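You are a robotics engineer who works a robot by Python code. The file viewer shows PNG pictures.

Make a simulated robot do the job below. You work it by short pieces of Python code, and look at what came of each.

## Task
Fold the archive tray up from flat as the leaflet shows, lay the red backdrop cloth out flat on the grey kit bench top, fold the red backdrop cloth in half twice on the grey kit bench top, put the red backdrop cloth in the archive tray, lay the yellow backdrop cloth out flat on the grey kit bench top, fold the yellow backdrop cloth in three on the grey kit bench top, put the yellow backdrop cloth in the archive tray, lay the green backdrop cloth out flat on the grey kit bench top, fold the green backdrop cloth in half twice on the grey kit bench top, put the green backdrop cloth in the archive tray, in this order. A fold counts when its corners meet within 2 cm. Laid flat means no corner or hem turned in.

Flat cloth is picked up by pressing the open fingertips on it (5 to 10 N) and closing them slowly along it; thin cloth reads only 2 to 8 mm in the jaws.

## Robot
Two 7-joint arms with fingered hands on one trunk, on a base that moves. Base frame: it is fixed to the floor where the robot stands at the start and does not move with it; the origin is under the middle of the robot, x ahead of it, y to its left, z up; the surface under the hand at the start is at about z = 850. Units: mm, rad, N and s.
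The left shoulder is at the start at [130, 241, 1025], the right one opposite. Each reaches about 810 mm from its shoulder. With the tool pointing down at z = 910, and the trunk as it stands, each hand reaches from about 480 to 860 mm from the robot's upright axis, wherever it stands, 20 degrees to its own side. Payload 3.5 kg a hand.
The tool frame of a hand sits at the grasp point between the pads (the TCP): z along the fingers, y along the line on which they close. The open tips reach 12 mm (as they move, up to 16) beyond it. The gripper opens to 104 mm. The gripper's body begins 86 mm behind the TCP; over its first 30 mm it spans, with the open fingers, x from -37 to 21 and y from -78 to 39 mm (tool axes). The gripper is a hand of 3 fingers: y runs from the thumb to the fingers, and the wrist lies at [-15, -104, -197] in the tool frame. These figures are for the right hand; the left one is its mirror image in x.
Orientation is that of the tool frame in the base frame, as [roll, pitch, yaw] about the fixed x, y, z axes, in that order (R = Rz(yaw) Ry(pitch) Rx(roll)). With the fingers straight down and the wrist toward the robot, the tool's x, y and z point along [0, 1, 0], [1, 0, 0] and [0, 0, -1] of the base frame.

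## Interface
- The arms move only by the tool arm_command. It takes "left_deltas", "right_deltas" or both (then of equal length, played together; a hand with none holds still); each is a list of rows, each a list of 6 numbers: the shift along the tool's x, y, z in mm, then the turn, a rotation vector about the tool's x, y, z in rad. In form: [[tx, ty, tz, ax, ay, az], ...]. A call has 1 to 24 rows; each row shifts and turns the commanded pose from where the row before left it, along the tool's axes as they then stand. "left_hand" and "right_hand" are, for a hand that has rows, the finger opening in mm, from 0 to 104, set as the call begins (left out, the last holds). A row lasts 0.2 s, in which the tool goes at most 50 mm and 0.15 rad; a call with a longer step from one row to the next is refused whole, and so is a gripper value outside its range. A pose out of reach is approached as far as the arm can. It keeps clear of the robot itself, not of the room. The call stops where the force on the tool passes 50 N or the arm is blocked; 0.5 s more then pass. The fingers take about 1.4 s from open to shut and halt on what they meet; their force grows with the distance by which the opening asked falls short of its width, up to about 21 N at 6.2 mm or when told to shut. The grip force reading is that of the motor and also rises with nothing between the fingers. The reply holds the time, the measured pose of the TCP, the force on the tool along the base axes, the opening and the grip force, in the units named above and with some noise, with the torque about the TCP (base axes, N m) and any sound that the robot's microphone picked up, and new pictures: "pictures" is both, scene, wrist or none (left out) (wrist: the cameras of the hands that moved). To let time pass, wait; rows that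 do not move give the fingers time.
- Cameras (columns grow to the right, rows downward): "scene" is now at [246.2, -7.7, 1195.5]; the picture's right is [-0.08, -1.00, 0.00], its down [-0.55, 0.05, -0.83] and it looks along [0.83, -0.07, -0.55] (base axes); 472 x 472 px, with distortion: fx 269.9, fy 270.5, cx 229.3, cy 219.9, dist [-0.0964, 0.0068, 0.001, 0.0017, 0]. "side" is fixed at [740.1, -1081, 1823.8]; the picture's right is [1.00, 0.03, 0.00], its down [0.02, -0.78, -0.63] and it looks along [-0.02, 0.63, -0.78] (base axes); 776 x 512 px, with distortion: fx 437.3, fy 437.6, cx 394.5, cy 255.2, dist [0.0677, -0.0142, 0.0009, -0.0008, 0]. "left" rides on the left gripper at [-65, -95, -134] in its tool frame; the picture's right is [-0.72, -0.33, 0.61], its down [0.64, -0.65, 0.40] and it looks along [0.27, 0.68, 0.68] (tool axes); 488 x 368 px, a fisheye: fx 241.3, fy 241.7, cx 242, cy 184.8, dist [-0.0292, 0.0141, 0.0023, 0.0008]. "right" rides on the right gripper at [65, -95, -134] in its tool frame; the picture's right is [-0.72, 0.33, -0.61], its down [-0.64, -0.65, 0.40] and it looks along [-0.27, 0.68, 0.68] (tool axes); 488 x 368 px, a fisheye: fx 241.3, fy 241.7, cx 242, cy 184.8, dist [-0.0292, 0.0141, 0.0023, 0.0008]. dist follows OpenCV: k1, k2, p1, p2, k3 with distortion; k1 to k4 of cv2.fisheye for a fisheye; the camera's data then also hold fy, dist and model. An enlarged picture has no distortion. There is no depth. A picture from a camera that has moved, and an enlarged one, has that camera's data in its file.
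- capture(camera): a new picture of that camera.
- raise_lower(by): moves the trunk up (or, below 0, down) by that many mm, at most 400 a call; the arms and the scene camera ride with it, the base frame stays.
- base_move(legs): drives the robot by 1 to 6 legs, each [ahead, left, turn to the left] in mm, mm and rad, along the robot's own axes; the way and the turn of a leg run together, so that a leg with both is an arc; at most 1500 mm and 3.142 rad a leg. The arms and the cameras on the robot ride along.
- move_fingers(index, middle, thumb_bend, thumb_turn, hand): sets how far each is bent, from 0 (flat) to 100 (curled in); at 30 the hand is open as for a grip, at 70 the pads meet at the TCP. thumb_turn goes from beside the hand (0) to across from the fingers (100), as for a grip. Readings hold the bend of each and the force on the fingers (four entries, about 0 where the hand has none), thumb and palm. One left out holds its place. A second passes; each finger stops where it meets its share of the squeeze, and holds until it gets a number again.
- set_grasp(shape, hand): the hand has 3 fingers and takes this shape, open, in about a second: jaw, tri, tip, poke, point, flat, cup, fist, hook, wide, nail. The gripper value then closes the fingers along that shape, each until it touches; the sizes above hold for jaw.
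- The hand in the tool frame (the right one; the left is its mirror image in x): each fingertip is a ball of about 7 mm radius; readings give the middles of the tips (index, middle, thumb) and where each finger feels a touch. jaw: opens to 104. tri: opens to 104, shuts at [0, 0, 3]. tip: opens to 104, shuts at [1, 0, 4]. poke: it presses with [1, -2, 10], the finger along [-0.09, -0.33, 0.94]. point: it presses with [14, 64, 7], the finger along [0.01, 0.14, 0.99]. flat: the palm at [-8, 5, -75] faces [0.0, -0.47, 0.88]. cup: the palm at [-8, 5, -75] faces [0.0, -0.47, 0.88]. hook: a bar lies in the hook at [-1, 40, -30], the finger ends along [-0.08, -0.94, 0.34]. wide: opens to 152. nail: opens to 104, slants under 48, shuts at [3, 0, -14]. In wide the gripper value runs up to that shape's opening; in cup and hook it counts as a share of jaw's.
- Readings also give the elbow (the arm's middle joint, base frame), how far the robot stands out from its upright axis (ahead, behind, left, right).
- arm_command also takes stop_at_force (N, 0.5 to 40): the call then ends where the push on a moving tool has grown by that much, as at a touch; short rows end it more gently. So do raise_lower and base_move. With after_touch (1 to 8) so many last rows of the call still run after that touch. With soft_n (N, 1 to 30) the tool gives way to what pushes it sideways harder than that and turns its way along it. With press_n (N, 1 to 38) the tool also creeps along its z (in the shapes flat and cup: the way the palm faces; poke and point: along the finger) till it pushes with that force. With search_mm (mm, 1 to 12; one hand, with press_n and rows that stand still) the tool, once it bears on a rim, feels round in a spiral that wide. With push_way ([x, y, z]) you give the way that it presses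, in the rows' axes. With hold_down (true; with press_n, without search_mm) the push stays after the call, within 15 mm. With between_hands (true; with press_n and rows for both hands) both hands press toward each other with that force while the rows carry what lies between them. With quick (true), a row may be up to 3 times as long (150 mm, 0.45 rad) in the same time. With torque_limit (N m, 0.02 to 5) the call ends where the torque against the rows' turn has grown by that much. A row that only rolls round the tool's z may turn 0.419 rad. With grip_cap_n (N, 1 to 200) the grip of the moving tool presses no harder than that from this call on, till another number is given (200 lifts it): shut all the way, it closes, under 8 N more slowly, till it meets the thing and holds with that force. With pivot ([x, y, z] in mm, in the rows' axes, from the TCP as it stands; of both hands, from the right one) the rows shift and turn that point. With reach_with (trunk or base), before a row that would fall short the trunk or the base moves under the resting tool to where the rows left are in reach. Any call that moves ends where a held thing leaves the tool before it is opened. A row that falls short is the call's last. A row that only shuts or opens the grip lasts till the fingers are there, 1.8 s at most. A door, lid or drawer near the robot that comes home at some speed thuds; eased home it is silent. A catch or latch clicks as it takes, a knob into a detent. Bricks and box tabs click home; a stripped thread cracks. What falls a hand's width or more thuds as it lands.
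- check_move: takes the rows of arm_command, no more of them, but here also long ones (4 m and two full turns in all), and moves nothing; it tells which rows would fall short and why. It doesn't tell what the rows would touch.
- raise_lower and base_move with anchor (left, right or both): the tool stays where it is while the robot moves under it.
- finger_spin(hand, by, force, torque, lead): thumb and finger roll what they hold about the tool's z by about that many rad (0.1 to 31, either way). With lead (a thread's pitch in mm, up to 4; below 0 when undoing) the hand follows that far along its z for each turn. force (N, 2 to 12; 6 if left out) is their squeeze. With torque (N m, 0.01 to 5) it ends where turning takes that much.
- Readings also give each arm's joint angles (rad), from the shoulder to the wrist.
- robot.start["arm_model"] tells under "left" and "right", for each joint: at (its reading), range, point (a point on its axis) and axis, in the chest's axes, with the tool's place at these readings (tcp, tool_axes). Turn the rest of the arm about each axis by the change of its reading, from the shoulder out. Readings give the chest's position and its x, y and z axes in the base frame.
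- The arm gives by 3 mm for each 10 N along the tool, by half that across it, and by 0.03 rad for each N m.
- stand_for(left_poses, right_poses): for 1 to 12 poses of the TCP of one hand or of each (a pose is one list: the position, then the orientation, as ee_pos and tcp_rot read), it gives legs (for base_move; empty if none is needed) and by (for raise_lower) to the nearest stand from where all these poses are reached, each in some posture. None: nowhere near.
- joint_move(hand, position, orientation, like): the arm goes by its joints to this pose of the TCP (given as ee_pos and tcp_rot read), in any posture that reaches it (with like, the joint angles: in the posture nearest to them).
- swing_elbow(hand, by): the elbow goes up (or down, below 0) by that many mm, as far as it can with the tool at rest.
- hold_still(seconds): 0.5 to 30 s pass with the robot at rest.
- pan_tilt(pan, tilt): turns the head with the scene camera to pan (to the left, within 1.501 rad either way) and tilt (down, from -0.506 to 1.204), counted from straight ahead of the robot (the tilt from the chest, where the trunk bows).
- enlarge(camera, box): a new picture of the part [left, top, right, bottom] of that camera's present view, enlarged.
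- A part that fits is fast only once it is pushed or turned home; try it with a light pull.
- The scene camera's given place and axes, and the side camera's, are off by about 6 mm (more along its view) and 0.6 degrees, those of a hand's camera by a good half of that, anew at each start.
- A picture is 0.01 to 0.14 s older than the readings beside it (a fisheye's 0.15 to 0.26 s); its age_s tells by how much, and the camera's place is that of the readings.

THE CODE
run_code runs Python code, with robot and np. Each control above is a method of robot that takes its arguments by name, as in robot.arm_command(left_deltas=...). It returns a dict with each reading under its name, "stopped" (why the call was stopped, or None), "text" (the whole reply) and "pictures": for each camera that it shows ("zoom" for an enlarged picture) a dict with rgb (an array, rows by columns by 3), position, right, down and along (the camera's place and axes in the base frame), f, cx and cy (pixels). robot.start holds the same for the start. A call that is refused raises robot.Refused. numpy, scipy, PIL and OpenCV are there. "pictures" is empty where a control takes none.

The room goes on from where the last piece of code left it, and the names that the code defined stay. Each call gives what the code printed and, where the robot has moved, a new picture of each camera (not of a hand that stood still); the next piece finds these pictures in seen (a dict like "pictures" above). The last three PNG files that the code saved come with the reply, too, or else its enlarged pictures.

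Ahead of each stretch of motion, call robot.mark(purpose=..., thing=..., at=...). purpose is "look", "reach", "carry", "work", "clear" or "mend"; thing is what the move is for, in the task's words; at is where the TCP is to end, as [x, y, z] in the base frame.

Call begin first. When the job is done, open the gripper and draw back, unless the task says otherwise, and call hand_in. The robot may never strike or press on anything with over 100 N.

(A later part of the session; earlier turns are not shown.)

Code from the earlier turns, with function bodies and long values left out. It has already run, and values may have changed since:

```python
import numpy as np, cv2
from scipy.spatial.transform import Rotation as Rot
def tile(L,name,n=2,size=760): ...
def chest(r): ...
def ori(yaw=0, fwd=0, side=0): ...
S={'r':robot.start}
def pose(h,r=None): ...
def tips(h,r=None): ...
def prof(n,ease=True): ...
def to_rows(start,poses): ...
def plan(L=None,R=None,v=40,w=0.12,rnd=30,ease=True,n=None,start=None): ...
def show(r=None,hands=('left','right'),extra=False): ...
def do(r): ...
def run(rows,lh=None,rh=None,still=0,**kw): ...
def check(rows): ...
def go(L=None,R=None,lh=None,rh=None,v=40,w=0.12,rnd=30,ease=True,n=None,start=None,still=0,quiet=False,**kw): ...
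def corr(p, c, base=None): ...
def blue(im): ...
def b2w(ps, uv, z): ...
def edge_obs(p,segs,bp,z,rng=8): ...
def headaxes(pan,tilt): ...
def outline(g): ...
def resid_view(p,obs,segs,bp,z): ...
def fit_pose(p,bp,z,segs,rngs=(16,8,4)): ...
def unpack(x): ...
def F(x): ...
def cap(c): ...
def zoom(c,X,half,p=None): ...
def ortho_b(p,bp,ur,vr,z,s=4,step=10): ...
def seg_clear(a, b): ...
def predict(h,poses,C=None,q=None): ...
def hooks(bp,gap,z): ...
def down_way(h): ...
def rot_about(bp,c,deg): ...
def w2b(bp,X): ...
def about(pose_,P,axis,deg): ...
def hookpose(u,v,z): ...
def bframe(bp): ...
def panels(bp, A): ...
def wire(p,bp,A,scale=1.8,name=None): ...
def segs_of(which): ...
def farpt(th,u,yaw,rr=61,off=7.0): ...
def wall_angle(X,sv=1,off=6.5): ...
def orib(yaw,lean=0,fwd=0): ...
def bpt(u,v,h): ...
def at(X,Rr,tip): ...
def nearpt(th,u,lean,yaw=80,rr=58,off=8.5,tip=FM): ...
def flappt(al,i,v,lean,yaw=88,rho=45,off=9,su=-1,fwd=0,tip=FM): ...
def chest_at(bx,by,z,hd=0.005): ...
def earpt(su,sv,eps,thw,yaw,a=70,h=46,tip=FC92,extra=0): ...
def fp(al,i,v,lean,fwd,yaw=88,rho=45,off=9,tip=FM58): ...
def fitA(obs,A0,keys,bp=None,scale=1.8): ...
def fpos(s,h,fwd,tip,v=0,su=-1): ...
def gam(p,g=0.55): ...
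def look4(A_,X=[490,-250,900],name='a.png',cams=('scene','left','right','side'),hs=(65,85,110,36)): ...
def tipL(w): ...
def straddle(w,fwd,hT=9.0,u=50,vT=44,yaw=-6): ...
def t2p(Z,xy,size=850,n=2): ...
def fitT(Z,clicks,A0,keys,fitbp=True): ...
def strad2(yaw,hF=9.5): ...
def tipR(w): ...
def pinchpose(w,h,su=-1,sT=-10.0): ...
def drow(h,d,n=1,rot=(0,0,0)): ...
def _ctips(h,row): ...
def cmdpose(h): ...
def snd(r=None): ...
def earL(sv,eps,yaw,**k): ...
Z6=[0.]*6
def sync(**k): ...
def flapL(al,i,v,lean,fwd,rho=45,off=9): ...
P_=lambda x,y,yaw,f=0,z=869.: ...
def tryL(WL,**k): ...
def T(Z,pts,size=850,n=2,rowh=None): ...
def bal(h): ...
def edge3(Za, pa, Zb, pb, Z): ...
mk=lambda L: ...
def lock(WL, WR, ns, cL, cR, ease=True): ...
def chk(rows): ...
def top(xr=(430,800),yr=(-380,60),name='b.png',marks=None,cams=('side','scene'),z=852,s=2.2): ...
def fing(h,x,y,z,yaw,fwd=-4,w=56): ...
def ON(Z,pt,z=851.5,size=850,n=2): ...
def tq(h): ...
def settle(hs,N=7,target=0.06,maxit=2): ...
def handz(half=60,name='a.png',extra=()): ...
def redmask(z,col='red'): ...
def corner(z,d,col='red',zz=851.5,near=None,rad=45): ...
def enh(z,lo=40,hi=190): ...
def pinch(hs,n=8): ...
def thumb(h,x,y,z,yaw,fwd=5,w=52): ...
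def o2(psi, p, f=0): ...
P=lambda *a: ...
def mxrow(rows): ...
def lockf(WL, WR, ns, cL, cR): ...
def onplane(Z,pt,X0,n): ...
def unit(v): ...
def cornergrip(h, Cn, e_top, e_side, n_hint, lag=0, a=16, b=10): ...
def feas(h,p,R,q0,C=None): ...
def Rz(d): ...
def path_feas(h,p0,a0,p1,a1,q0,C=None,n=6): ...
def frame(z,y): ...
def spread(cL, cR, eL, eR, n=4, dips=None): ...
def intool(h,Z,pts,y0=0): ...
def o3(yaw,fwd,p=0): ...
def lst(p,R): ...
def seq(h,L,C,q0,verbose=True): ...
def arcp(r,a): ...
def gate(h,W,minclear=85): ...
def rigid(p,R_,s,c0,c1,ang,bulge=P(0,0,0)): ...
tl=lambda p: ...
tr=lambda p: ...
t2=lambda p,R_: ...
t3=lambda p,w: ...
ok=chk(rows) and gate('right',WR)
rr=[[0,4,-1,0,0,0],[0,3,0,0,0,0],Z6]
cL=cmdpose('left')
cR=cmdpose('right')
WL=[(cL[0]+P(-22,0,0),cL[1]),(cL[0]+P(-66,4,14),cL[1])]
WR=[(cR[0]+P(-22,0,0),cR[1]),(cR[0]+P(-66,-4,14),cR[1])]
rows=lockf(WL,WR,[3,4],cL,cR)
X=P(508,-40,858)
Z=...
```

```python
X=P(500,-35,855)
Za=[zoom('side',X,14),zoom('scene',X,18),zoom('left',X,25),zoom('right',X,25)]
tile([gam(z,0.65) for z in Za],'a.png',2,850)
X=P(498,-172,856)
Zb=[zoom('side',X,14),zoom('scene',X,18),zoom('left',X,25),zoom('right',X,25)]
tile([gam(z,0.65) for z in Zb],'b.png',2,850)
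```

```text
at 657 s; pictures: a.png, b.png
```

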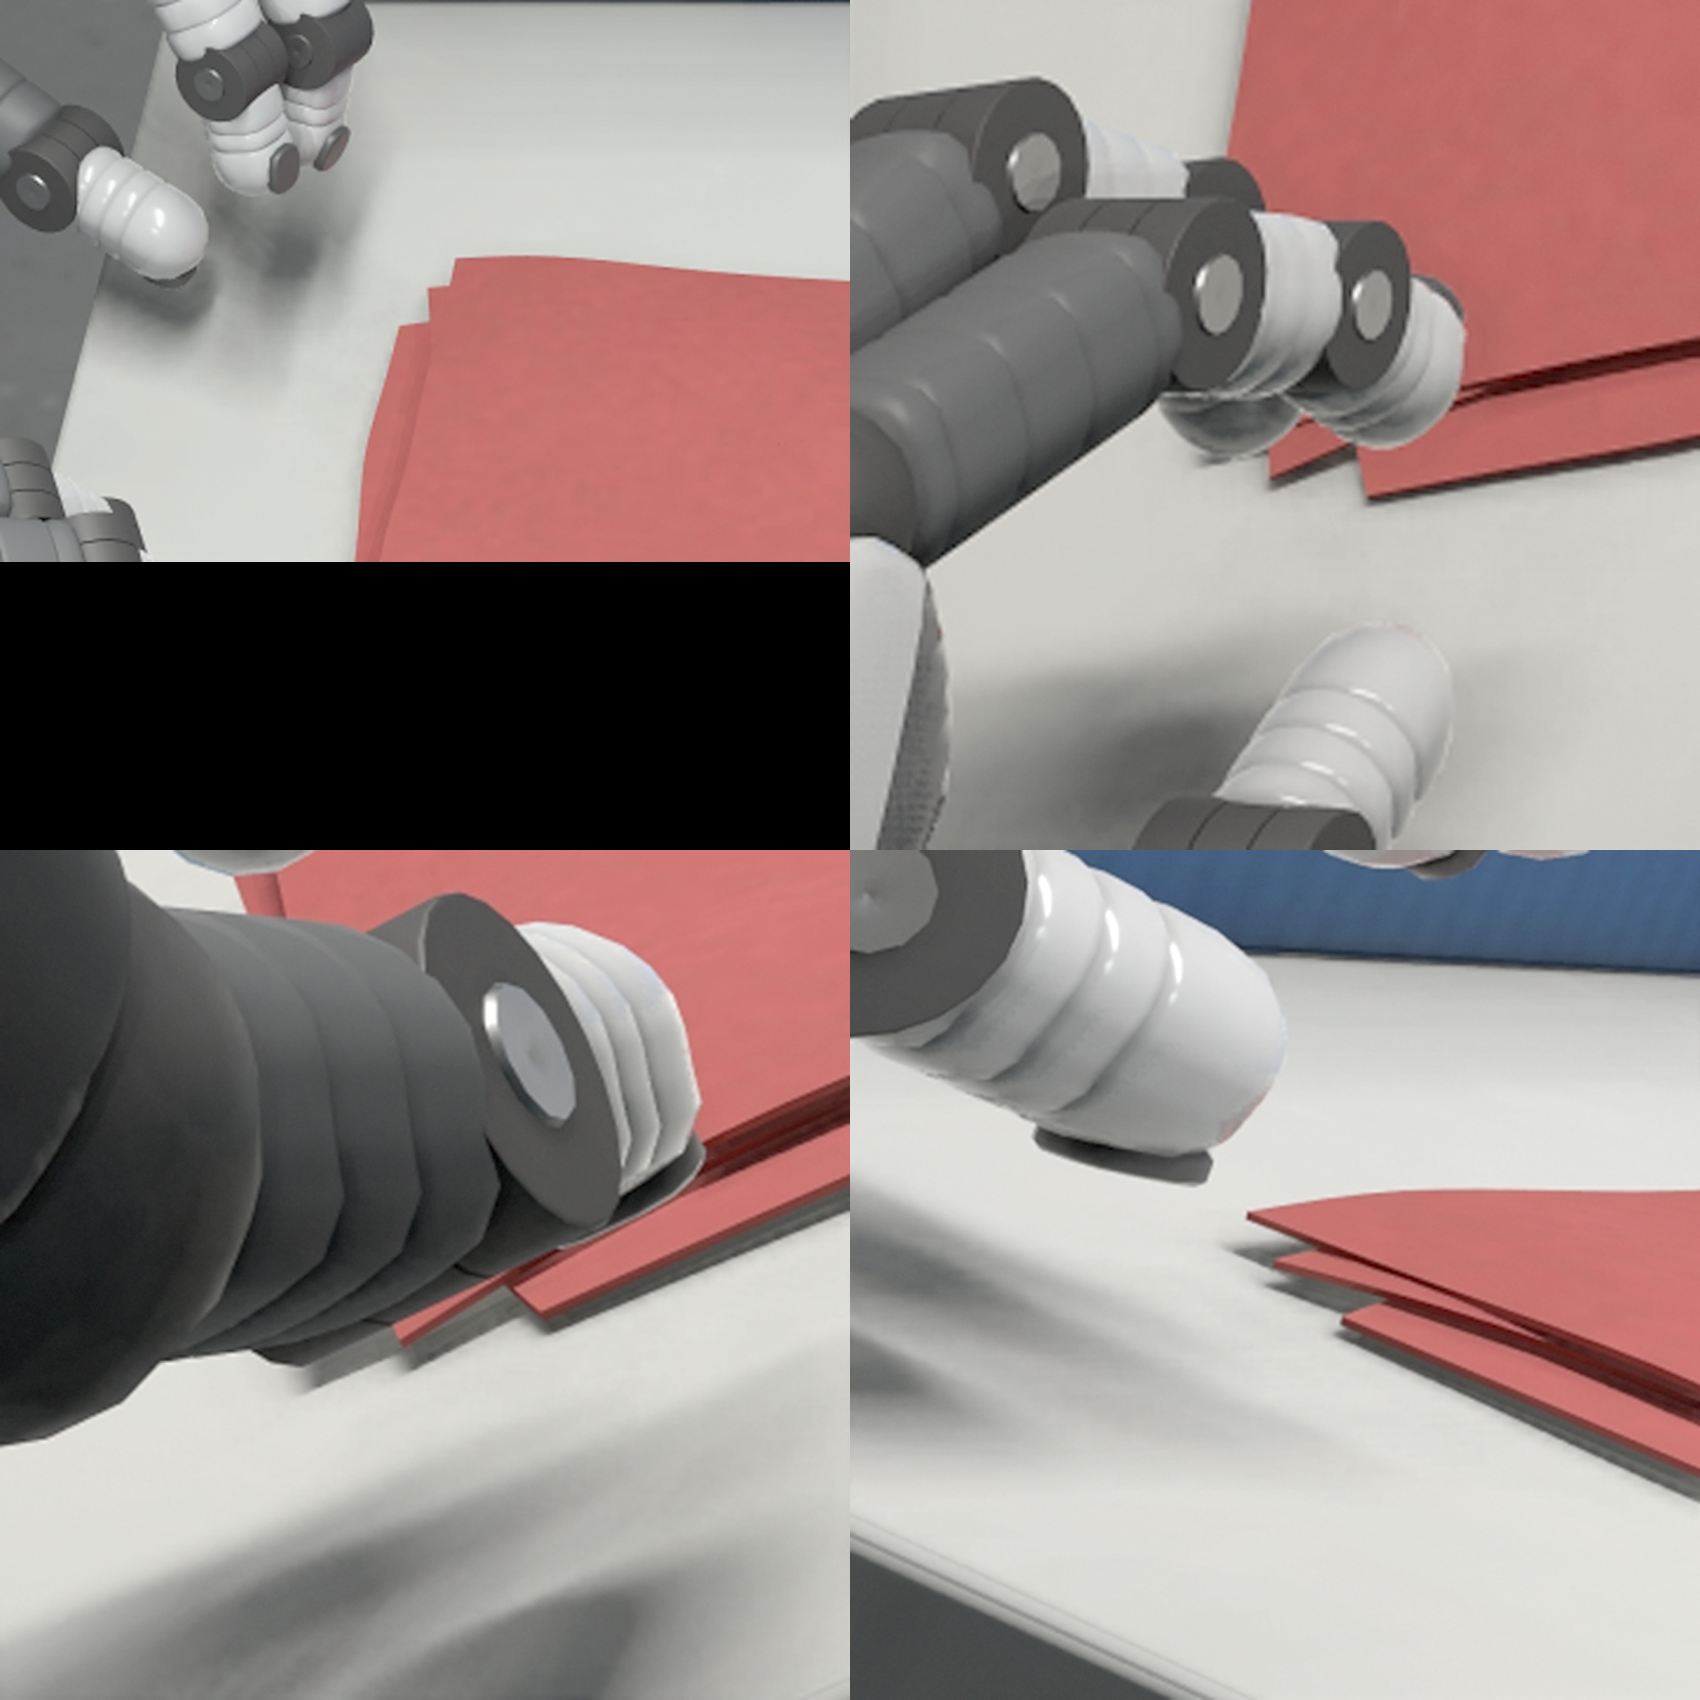

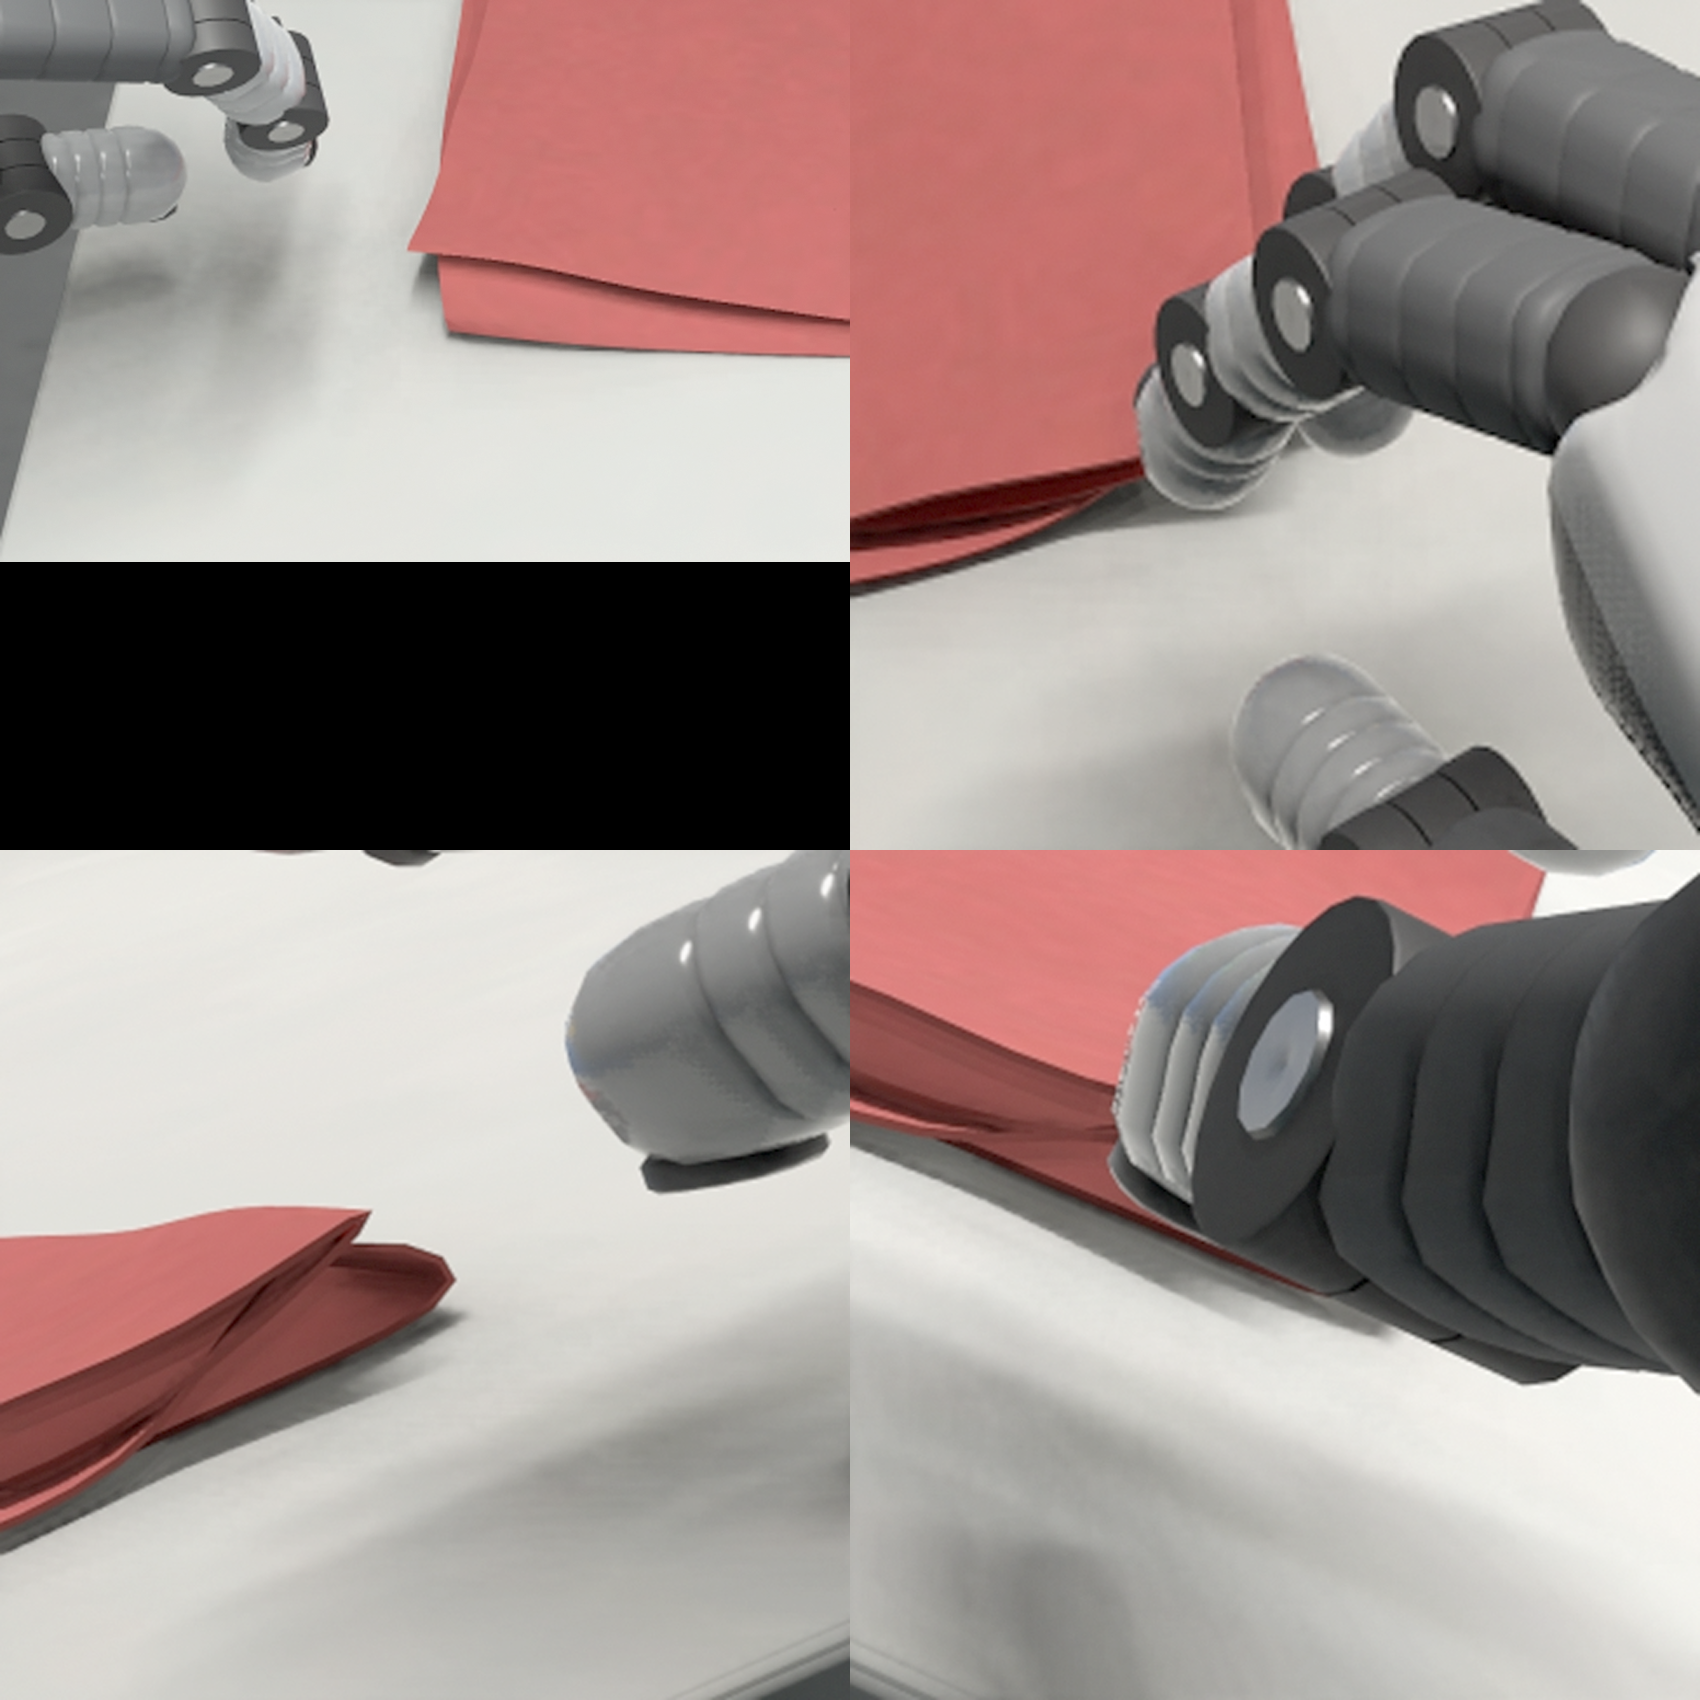

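```python
F1=T(Za,[(400,327),(1369,497),(548,1316),(1342,1322)])
N1=T(Za,[(428,289),(1271,479),(405,1343),(1274,1264)])
N2=T(Za,[(456,259),(1248,1215)])
Ns=T(Zb,[(407,250),(371,1212)])
Fs=T(Zb,[(449,328),(455,1278)])
F2=P(507.9,-31.1,851.7)
import itertools
for (a,A_),(b,B_) in itertools.combinations(dict(F1=F1,F2=F2,N1=N1,N2=N2).items(),2): print(a,b,round(np.linalg.norm(A_-B_),1))
print(np.linalg.norm(Ns-Fs))
```

```text
[494.  -41.2 851.7] [0.9 0.9 1.2 2.3] [[494.4, -41.7], [493.4, -40.9], [492.5, -40.8], [503.0, -36.0]]
[498.  -31.7 852.4] [1.  1.  1.2 2.4] [[498.2, -31.6], [497.7, -31.3], [498.5, -31.3], [509.4, -24.5]]
[502.9 -26.3 855.2] [1.3 1.3] [[502.4, -23.5], [518.4, -14.7]]
[ 494.6 -169.4  861.7] [0.2 0.2] [[491.8, -159.6], [529.1, -191.0]]
[ 501.6 -178.3  852. ] [0.2 0.2] [[501.3, -177.6], [504.9, -180.3]]
F1 F2 17.2
F1 N1 10.3
F1 N2 17.7
F2 N1 10.0
F2 N2 7.8
N1 N2 7.9
14.901015004521897
at 657 s; pictures: none, as the robot has not moved
```

```python
cL=cmdpose('left');cR=cmdpose('right')
fl=fing('left',551,-58,869,-30,-4,40);fr=fing('right',551,-148,869,30,-4,40)
print(fl,fr)
WL=[(P(495,-45,905),ori(-16,22)@Rot.from_rotvec([0,np.radians(-12),0]).as_matrix()),(fl[0]+P(-3,0,10),fl[1]),fl]
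WR=[(P(492,-163,905),ori(16,22)@Rot.from_rotvec([0,np.radians(12),0]).as_matrix()),(fr[0]+P(-3,0,10),fr[1]),fr]
rows=lockf(WL,WR,[4,4,2],cL,cR)
ok=chk(rows) and gate('right',WR);print(ok)
print(seq('left',WL,chest(S['r']),S['r']['left_joint angles']))
# look ahead: tray poses
for bx,by,cz in ((60,60,1242),(100,100,1242),(80,130,1242),(100,60,1200)):
    C=chest_at(bx,by,cz)
    LL=[(P(600,198,1085),o3(0,15,-20)),(P(740,198,1000),o3(0,10,-20)),(P(620,198,888),o3(0,18,-20))]
    LR=[(P(600,106,1085),o3(0,15,20)),(P(740,106,1000),o3(0,10,20)),(P(620,106,888),o3(0,18,20))]
    print(bx,by,cz,[tuple(float(v) for v in x) for x in seq('left',LL,C,S['r']['left_joint angles'])],[tuple(float(v) for v in x) for x in seq('right',LR,C,S['r']['right_joint angles'])])
```

```text
(array([526.3, -46.9, 874.6]), array([[ 0.5,  0.9, -0.1],
       [ 0.9, -0.5,  0. ],
       [ 0. , -0.1, -1. ]])) (array([ 526.5, -159. ,  874.6]), array([[-0.5,  0.9, -0.1],
       [ 0.9,  0.5, -0. ],
       [ 0. , -0.1, -1. ]]))
13 rows [(np.float64(8.4), np.float64(0.135)), (np.float64(8.7), np.float64(0.135))] every row is in reach
left fingertips at the last pose, as now bent (base frame): [[536.0, -59.0, 870.0], [544.0, -44.0, 870.0], [512.0, -38.0, 873.0]]
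right fingertips at the last pose, as now bent (base frame): [[536.0, -146.0, 869.0], [544.0, -161.0, 869.0], [512.0, -167.0, 872.0]]
right [(0.0, 0.0, 0.55, 4.0, 261.0), (0.0, 0.0, 0.77, 2.0, 237.0), (0.0, 0.0, 0.76, 2.0, 235.0)]
True
[(0, np.float64(0.0), np.float64(0.54), 4, 430), (0, np.float64(0.0), np.float64(0.73), 6, 430), (0, np.float64(0.0), np.float64(0.74), 2, 431)]
60 60 1242 [(0.0, 0.0, 0.4, 4.0, 673.0), (0.0, 0.0, 0.68, 2.0, 694.0), (0.0, 0.0, 0.73, 4.0, 684.0)] [(0.0, 0.0, 0.38, 2.0, 372.0), (0.0, 0.0, 0.28, 2.0, 395.0), (0.0, 0.0, 0.42, 2.0, 382.0)]
100 100 1242 [(0.0, 0.0, 0.26, 4.0, 673.0), (0.0, 0.0, 0.63, 2.0, 694.0), (0.0, 0.0, 0.59, 4.0, 684.0)] [(0.0, 0.0, 0.31, 6.0, 355.0), (0.0, 0.0, 0.45, 2.0, 369.0), (0.0, 0.0, 0.58, 2.0, 365.0)]
80 130 1242 [(0.0, 0.0, 0.36, 6.0, 673.0), (0.0, 0.0, 0.51, 2.0, 694.0), (0.0, 0.0, 0.61, 2.0, 684.0)] [(0.0, 0.0, 0.38, 6.0, 358.0), (0.0, 0.0, 0.53, 2.0, 383.0), (0.0, 0.0, 0.65, 2.0, 380.0)]
100 60 1200 [(0.0, 0.0, 0.2, 4.0, 673.0), (0.0, 0.0, 0.7, 6.0, 694.0), (0.0, 0.0, 0.43, 4.0, 684.0)] [(0.0, 0.0, 0.17, 6.0, 369.0), (0.0, 0.0, 0.29, 2.0, 365.0), (0.0, 0.0, 0.45, 2.0, 346.0)]
at 657 s; pictures: scene, side
```

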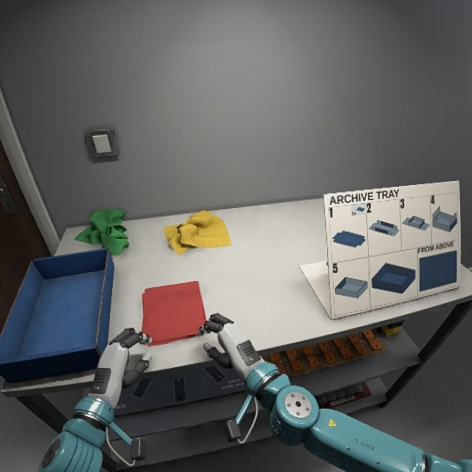

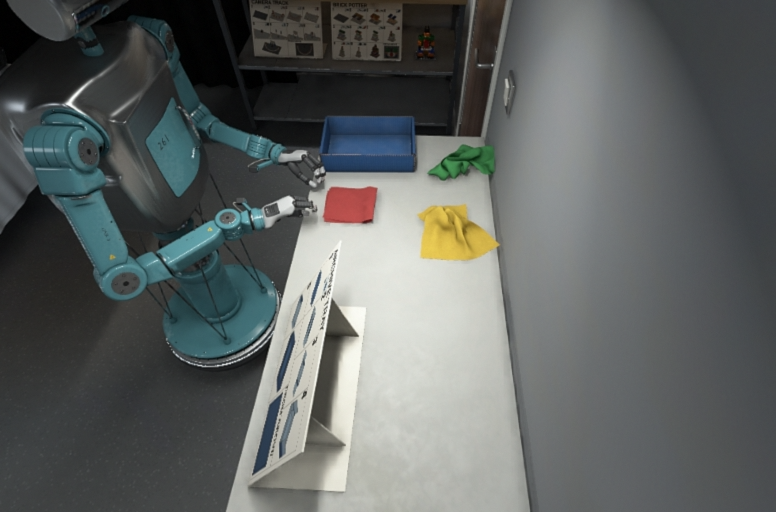

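```python
fl=fing('left',551,-58,866,-30,-7,40);fr=fing('right',551,-148,866,30,-7,40)
WL=[(P(495,-45,905),ori(-16,20)@Rot.from_rotvec([0,np.radians(-12),0]).as_matrix()),(fl[0]+P(-3,0,12),fl[1]),fl]
WR=[(P(492,-163,905),ori(16,20)@Rot.from_rotvec([0,np.radians(12),0]).as_matrix()),(fr[0]+P(-3,0,12),fr[1]),fr]
rows=lockf(WL,WR,[4,4,2],cL,cR)
if chk(rows):
    robot.mark(purpose='reach',thing='red backdrop cloth',at=[float(v) for v in fl[0]])
    run(rows,lh=40,rh=40)
    do(robot.arm_command(left_deltas=[Z6]*4,right_deltas=[Z6]*4,press_n=2.5))
    show(S['r'])
    robot.mark(purpose='carry',thing='red backdrop cloth',at=[425,-47,868])
    do(robot.arm_command(left_deltas=drow('left',[-35,0,0],5),right_deltas=drow('right',[-35,0,0],5),press_n=2.5,hold_down=False))
    show(S['r'])
    Z=[zoom('side',P(520,-105,860),45),zoom('scene',P(520,-105,860),70),zoom('left',P(480,-80,855),110),zoom('right',P(480,-130,855),110)]
    tile([gam(z,0.7) for z in Z],'a.png',2,850)
```

```text
13 rows [(np.float64(8.4), np.float64(0.14)), (np.float64(8.6), np.float64(0.14))] every row is in reach
left fingertips at the last pose, as now bent (base frame): [[536.0, -59.0, 867.0], [545.0, -44.0, 867.0], [512.0, -38.0, 872.0]]
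right fingertips at the last pose, as now bent (base frame): [[536.0, -147.0, 866.0], [544.0, -161.0, 866.0], [512.0, -167.0, 871.0]]
t 661.3 stopped: None base [-9.4, -117.3, 0.005]
  left [526.2 -45.3 867.7] z [-0.1  0.1 -1. ] y [ 0.9 -0.5 -0.1] F [-0.6, 0.1, 0.6] w 38.4 g 0.0 ff [0.0, 0.0, 0.0, 0.0, 0.0, 0.1]
  right [ 526.2 -159.5  869.1] z [-0.1 -0.1 -1. ] y [ 0.9  0.5 -0.1] F [0.9, 0.1, -0.4] w 39.3 g 0.0 ff [0.1, 0.1, 0.1, 0.1, 0.0, 0.0]
   left_mean force : [0.08, -0.03, 0.24]
   right_mean force : [0.08, 0.1, -0.25]
   left joints allow a turn about the tool's z of : [1.222, -1.396]
   right joints allow a turn about the tool's z of : [1.396, -1.222]
   stops so far : 1, the hardest at 67 N
t 662.9 stopped: None base [-9.4, -117.3, 0.005]
  left [490.3 -45.7 867.3] z [-0.1  0.1 -1. ] y [ 0.9 -0.5 -0.1] F [-0.6, -0.7, 0.3] w 39.6 g 0.0 ff [0.1, 0.1, 0.1, 0.1, 0.0, 0.0]
  right [ 492.8 -159.6  867. ] z [-0.1 -0.1 -1. ] y [ 0.9  0.5 -0.1] F [1.1, -0.8, 3.3] w 39.9 g 0.1 ff [0.0, 0.1, 0.0, 0.0, 0.0, 0.0]
   left joints allow a turn about the tool's z of : [1.571, -0.873]
   right joints allow a turn about the tool's z of : [1.396, -1.571]
   stops so far : 1, the hardest at 67 N
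at 663 s; pictures: scene, right, left, side, a.png
```

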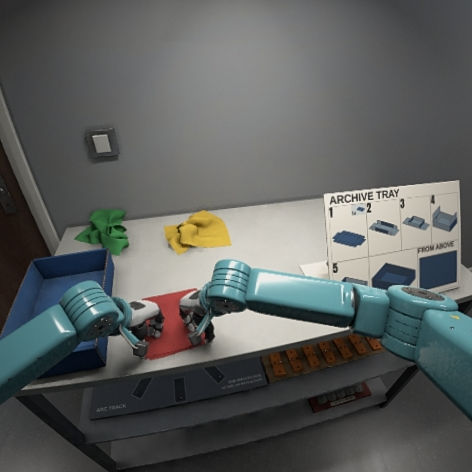

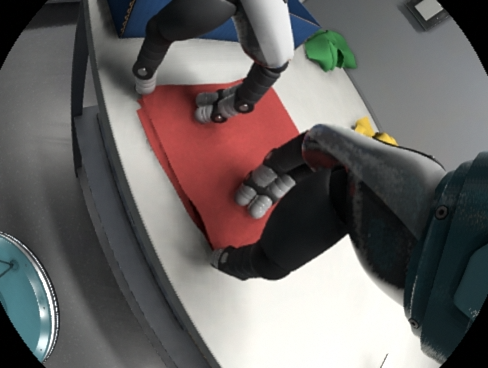

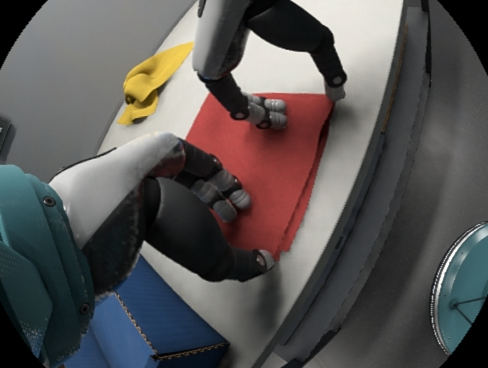

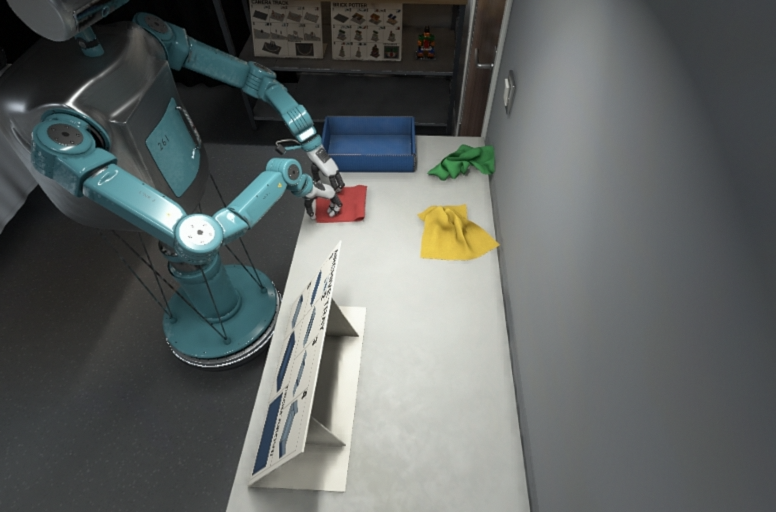

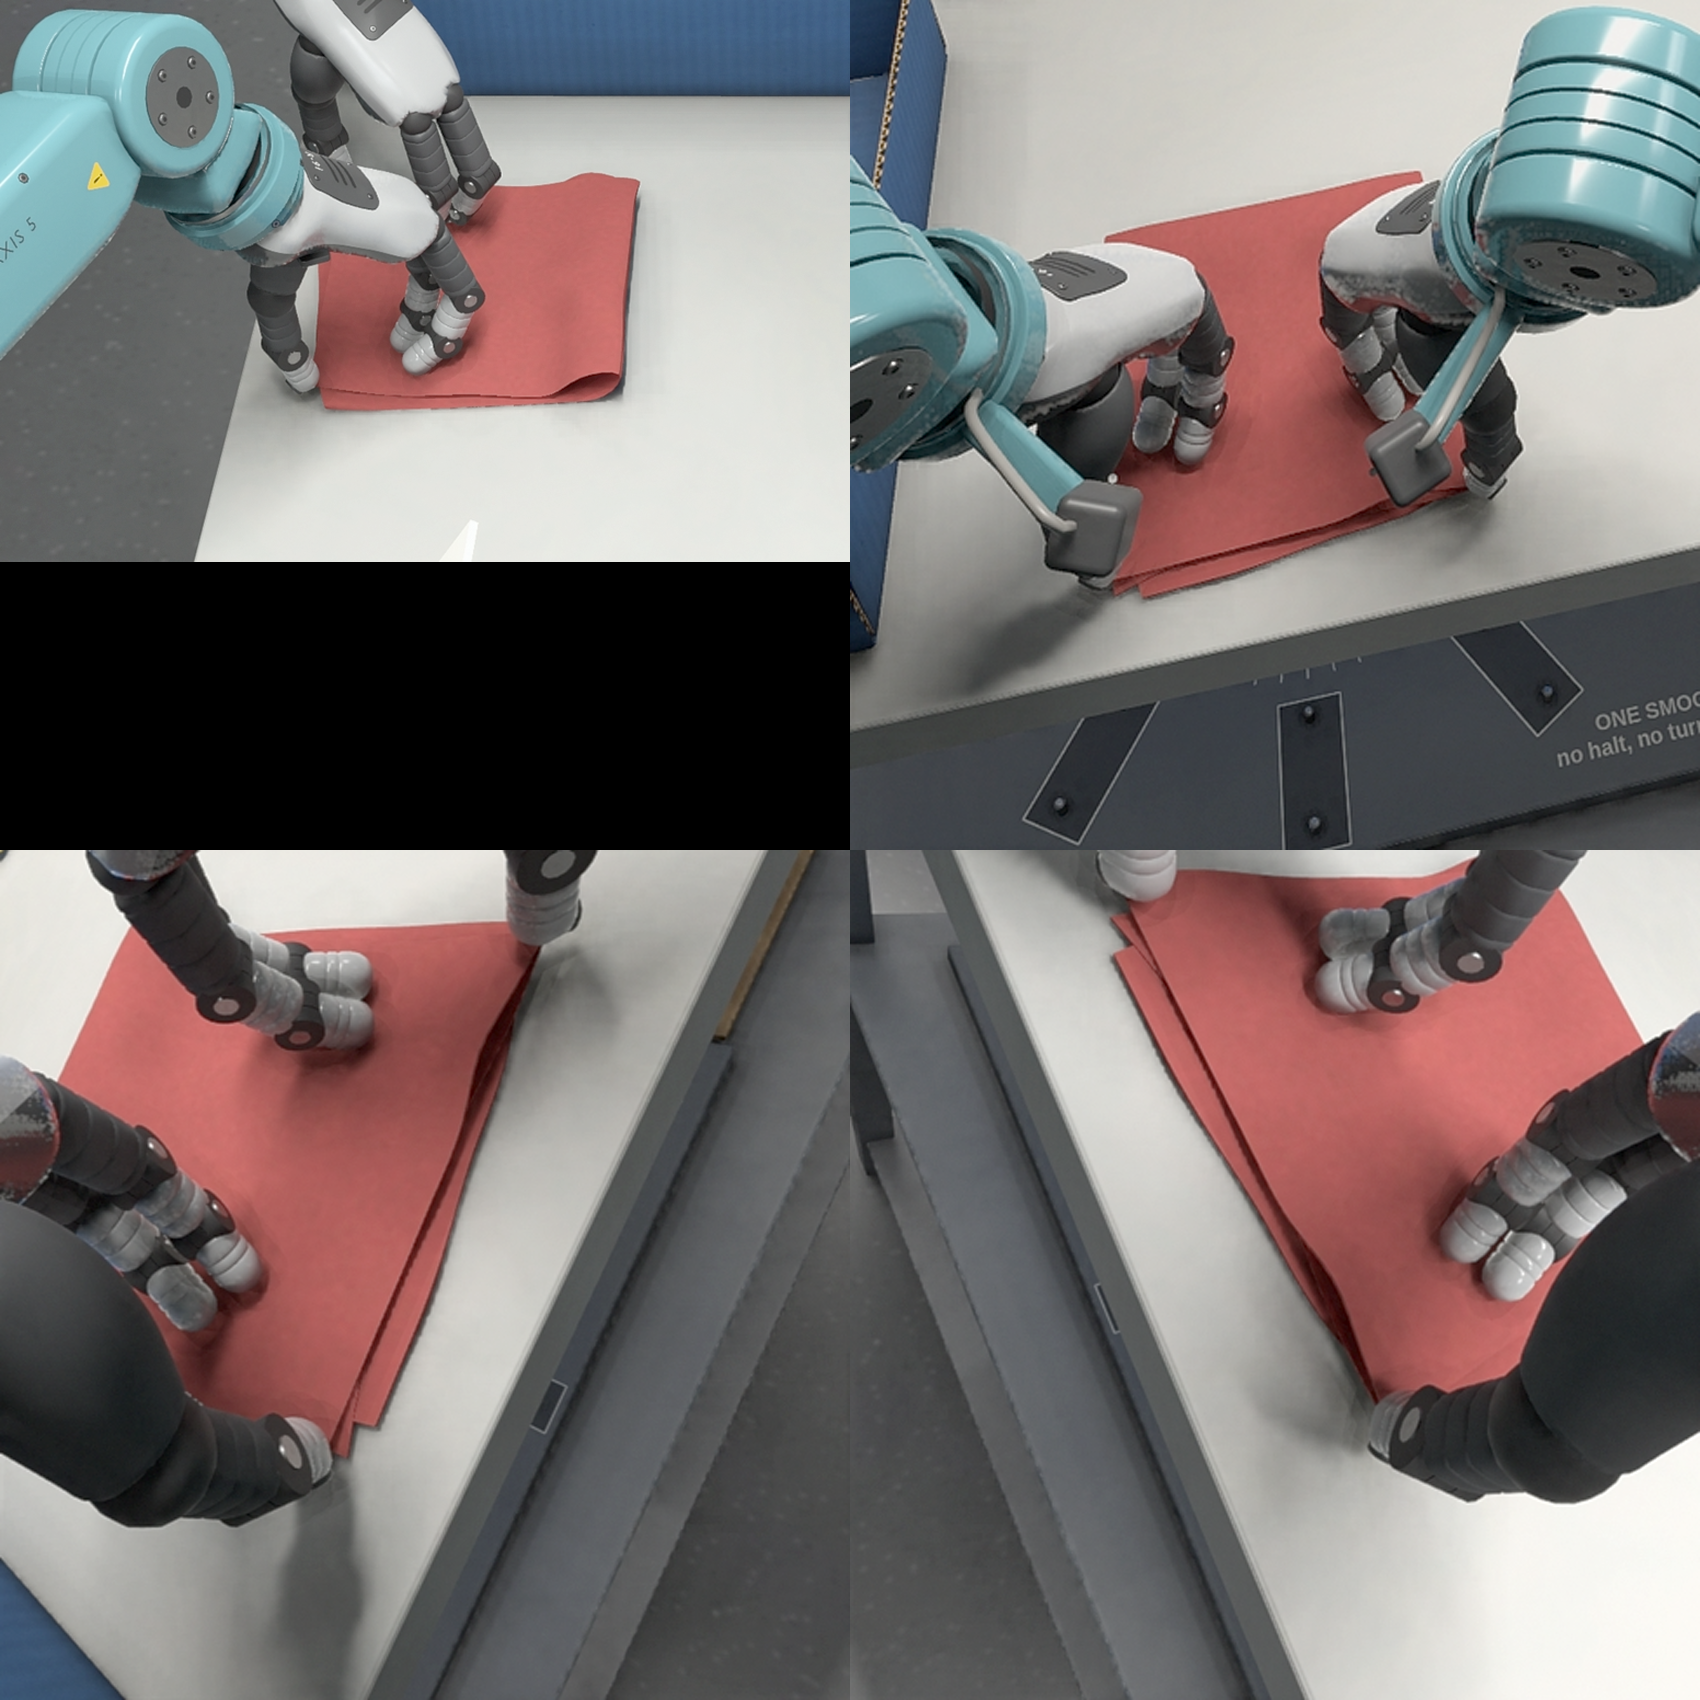

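```python
F1=T(Z,[(1144,597),(376,1426),(1114,952)])
N1=T(Z,[(1115,592),(346,1457),(1115,918)])
print(F1-N1)
X=P(468,-33,853)
Za=[zoom('side',P(470,-172,855),14),zoom('scene',X,18),zoom('left',X,25),zoom('right',X,25)]
tile([gam(z,0.65) for z in Za],'a.png',2,850)
```

```text
[458.9 -44.3 855. ] [1.5 0.9 1. ] [[460.1, -44.9], [460.6, -43.0], [461.7, -41.1]]
[463.5 -34.2 853.8] [1.  0.9 0.9] [[464.5, -34.6], [464.3, -32.9], [465.7, -31.9]]
[ -4.6 -10.2   1.2]
at 663 s; pictures: a.png
```

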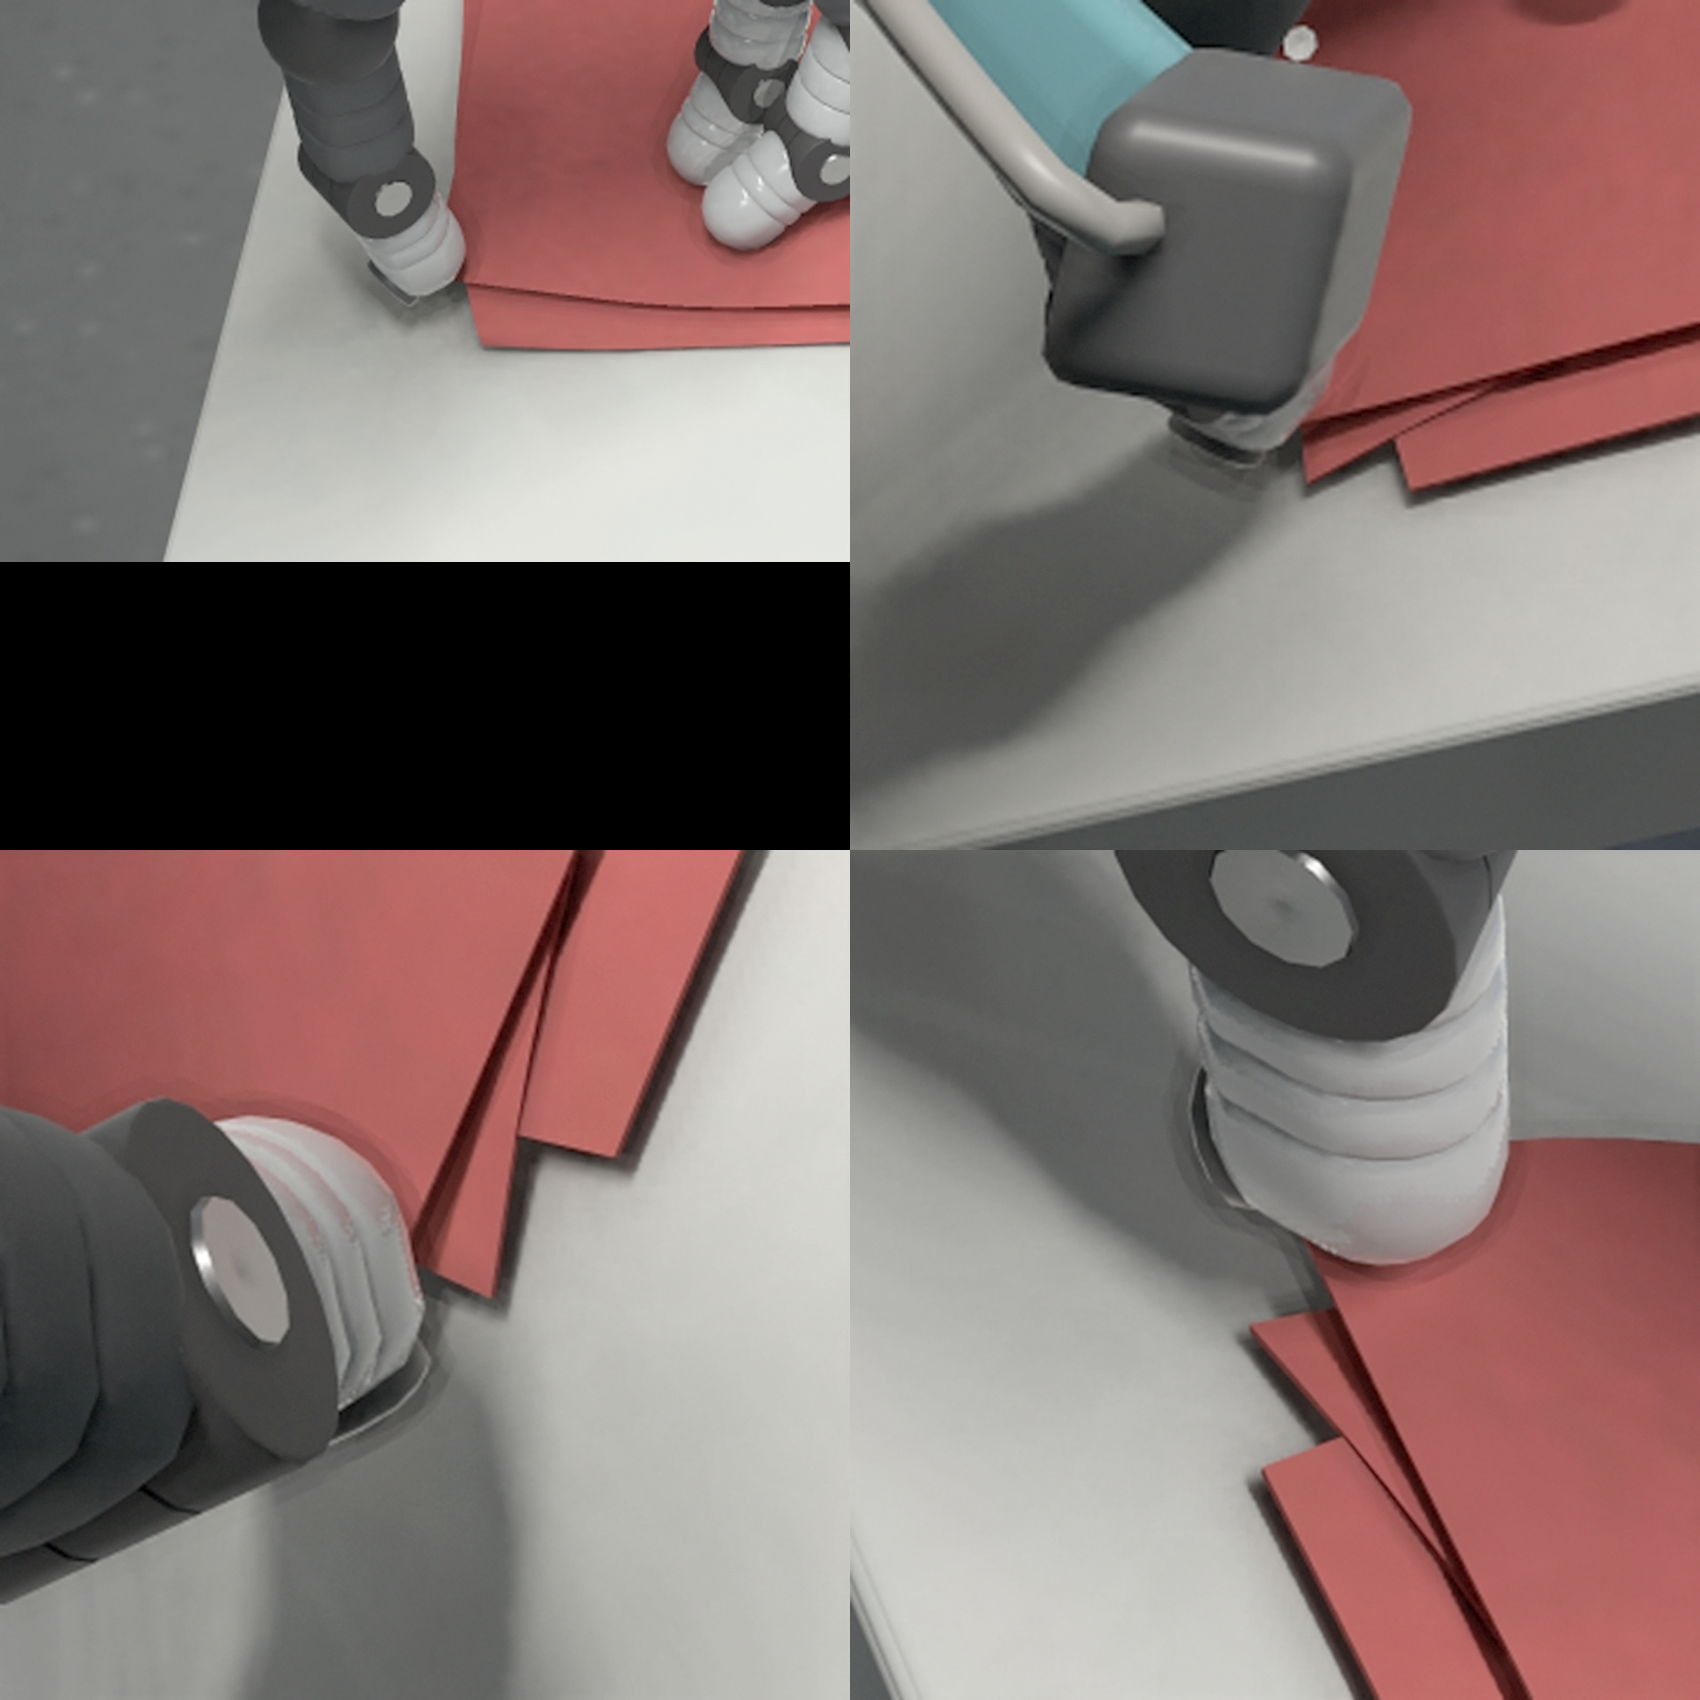

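```python
Fs=ON(Za,(482,346),851.5)
if Fs[0]<471:
    robot.mark(purpose='carry',thing='red backdrop cloth',at=[424,-46,868])
    do(robot.arm_command(left_deltas=drow('left',[-67,0,0],8),right_deltas=drow('right',[-68,0,0],8),press_n=2.5))
    show(S['r'])
    ZZ=top((370,640),(-220,20),s=3)
    cL=cmdpose('left');cR=cmdpose('right')
    def tp(h,X,R,w=40): return at(X,R,(tipL if h=='left' else tipR)(w)[0])
    def oo(yaw,fwd,p): return ori(yaw,fwd)@Rot.from_rotvec([0,np.radians(p),0]).as_matrix()
    WL=[tp('left',[394,-36,882],oo(-26,0,-2)),tp('left',[368,-48,866],oo(-12,30,-12)),tp('left',[372,-58,824],o3(0,59,-20))]
    WR=[tp('right',[394,-170,882],oo(26,0,2)),tp('right',[368,-160,866],oo(12,30,12)),tp('right',[372,-150,824],o3(0,59,20))]
    rows=lockf(WL,WR,[2,5,5],cL,cR)
    print(chk(rows),gate('right',WR),seq('left',WL,chest(S['r']),S['r']['left_joint angles']))
```

```text
[ 478.9 -182.8  851.5]
at 663 s; pictures: none, as the robot has not moved
```

```python
ON(Za,(455,280),858);ON(Za,(468,283),855)
ZZ=top((420,690),(-220,20),s=3)
X=P(472,-172,855)
Zb=[zoom('side',P(610,-172,855),14),zoom('scene',X,22),zoom('left',X,25),zoom('right',X,35)]
tile([gam(z,0.6) for z in Zb],'a.png',2,850)
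```

```text
[ 474.  -173.7  858. ]
[ 475.5 -171.5  855. ]
at 663 s; pictures: b.png, a.png
```

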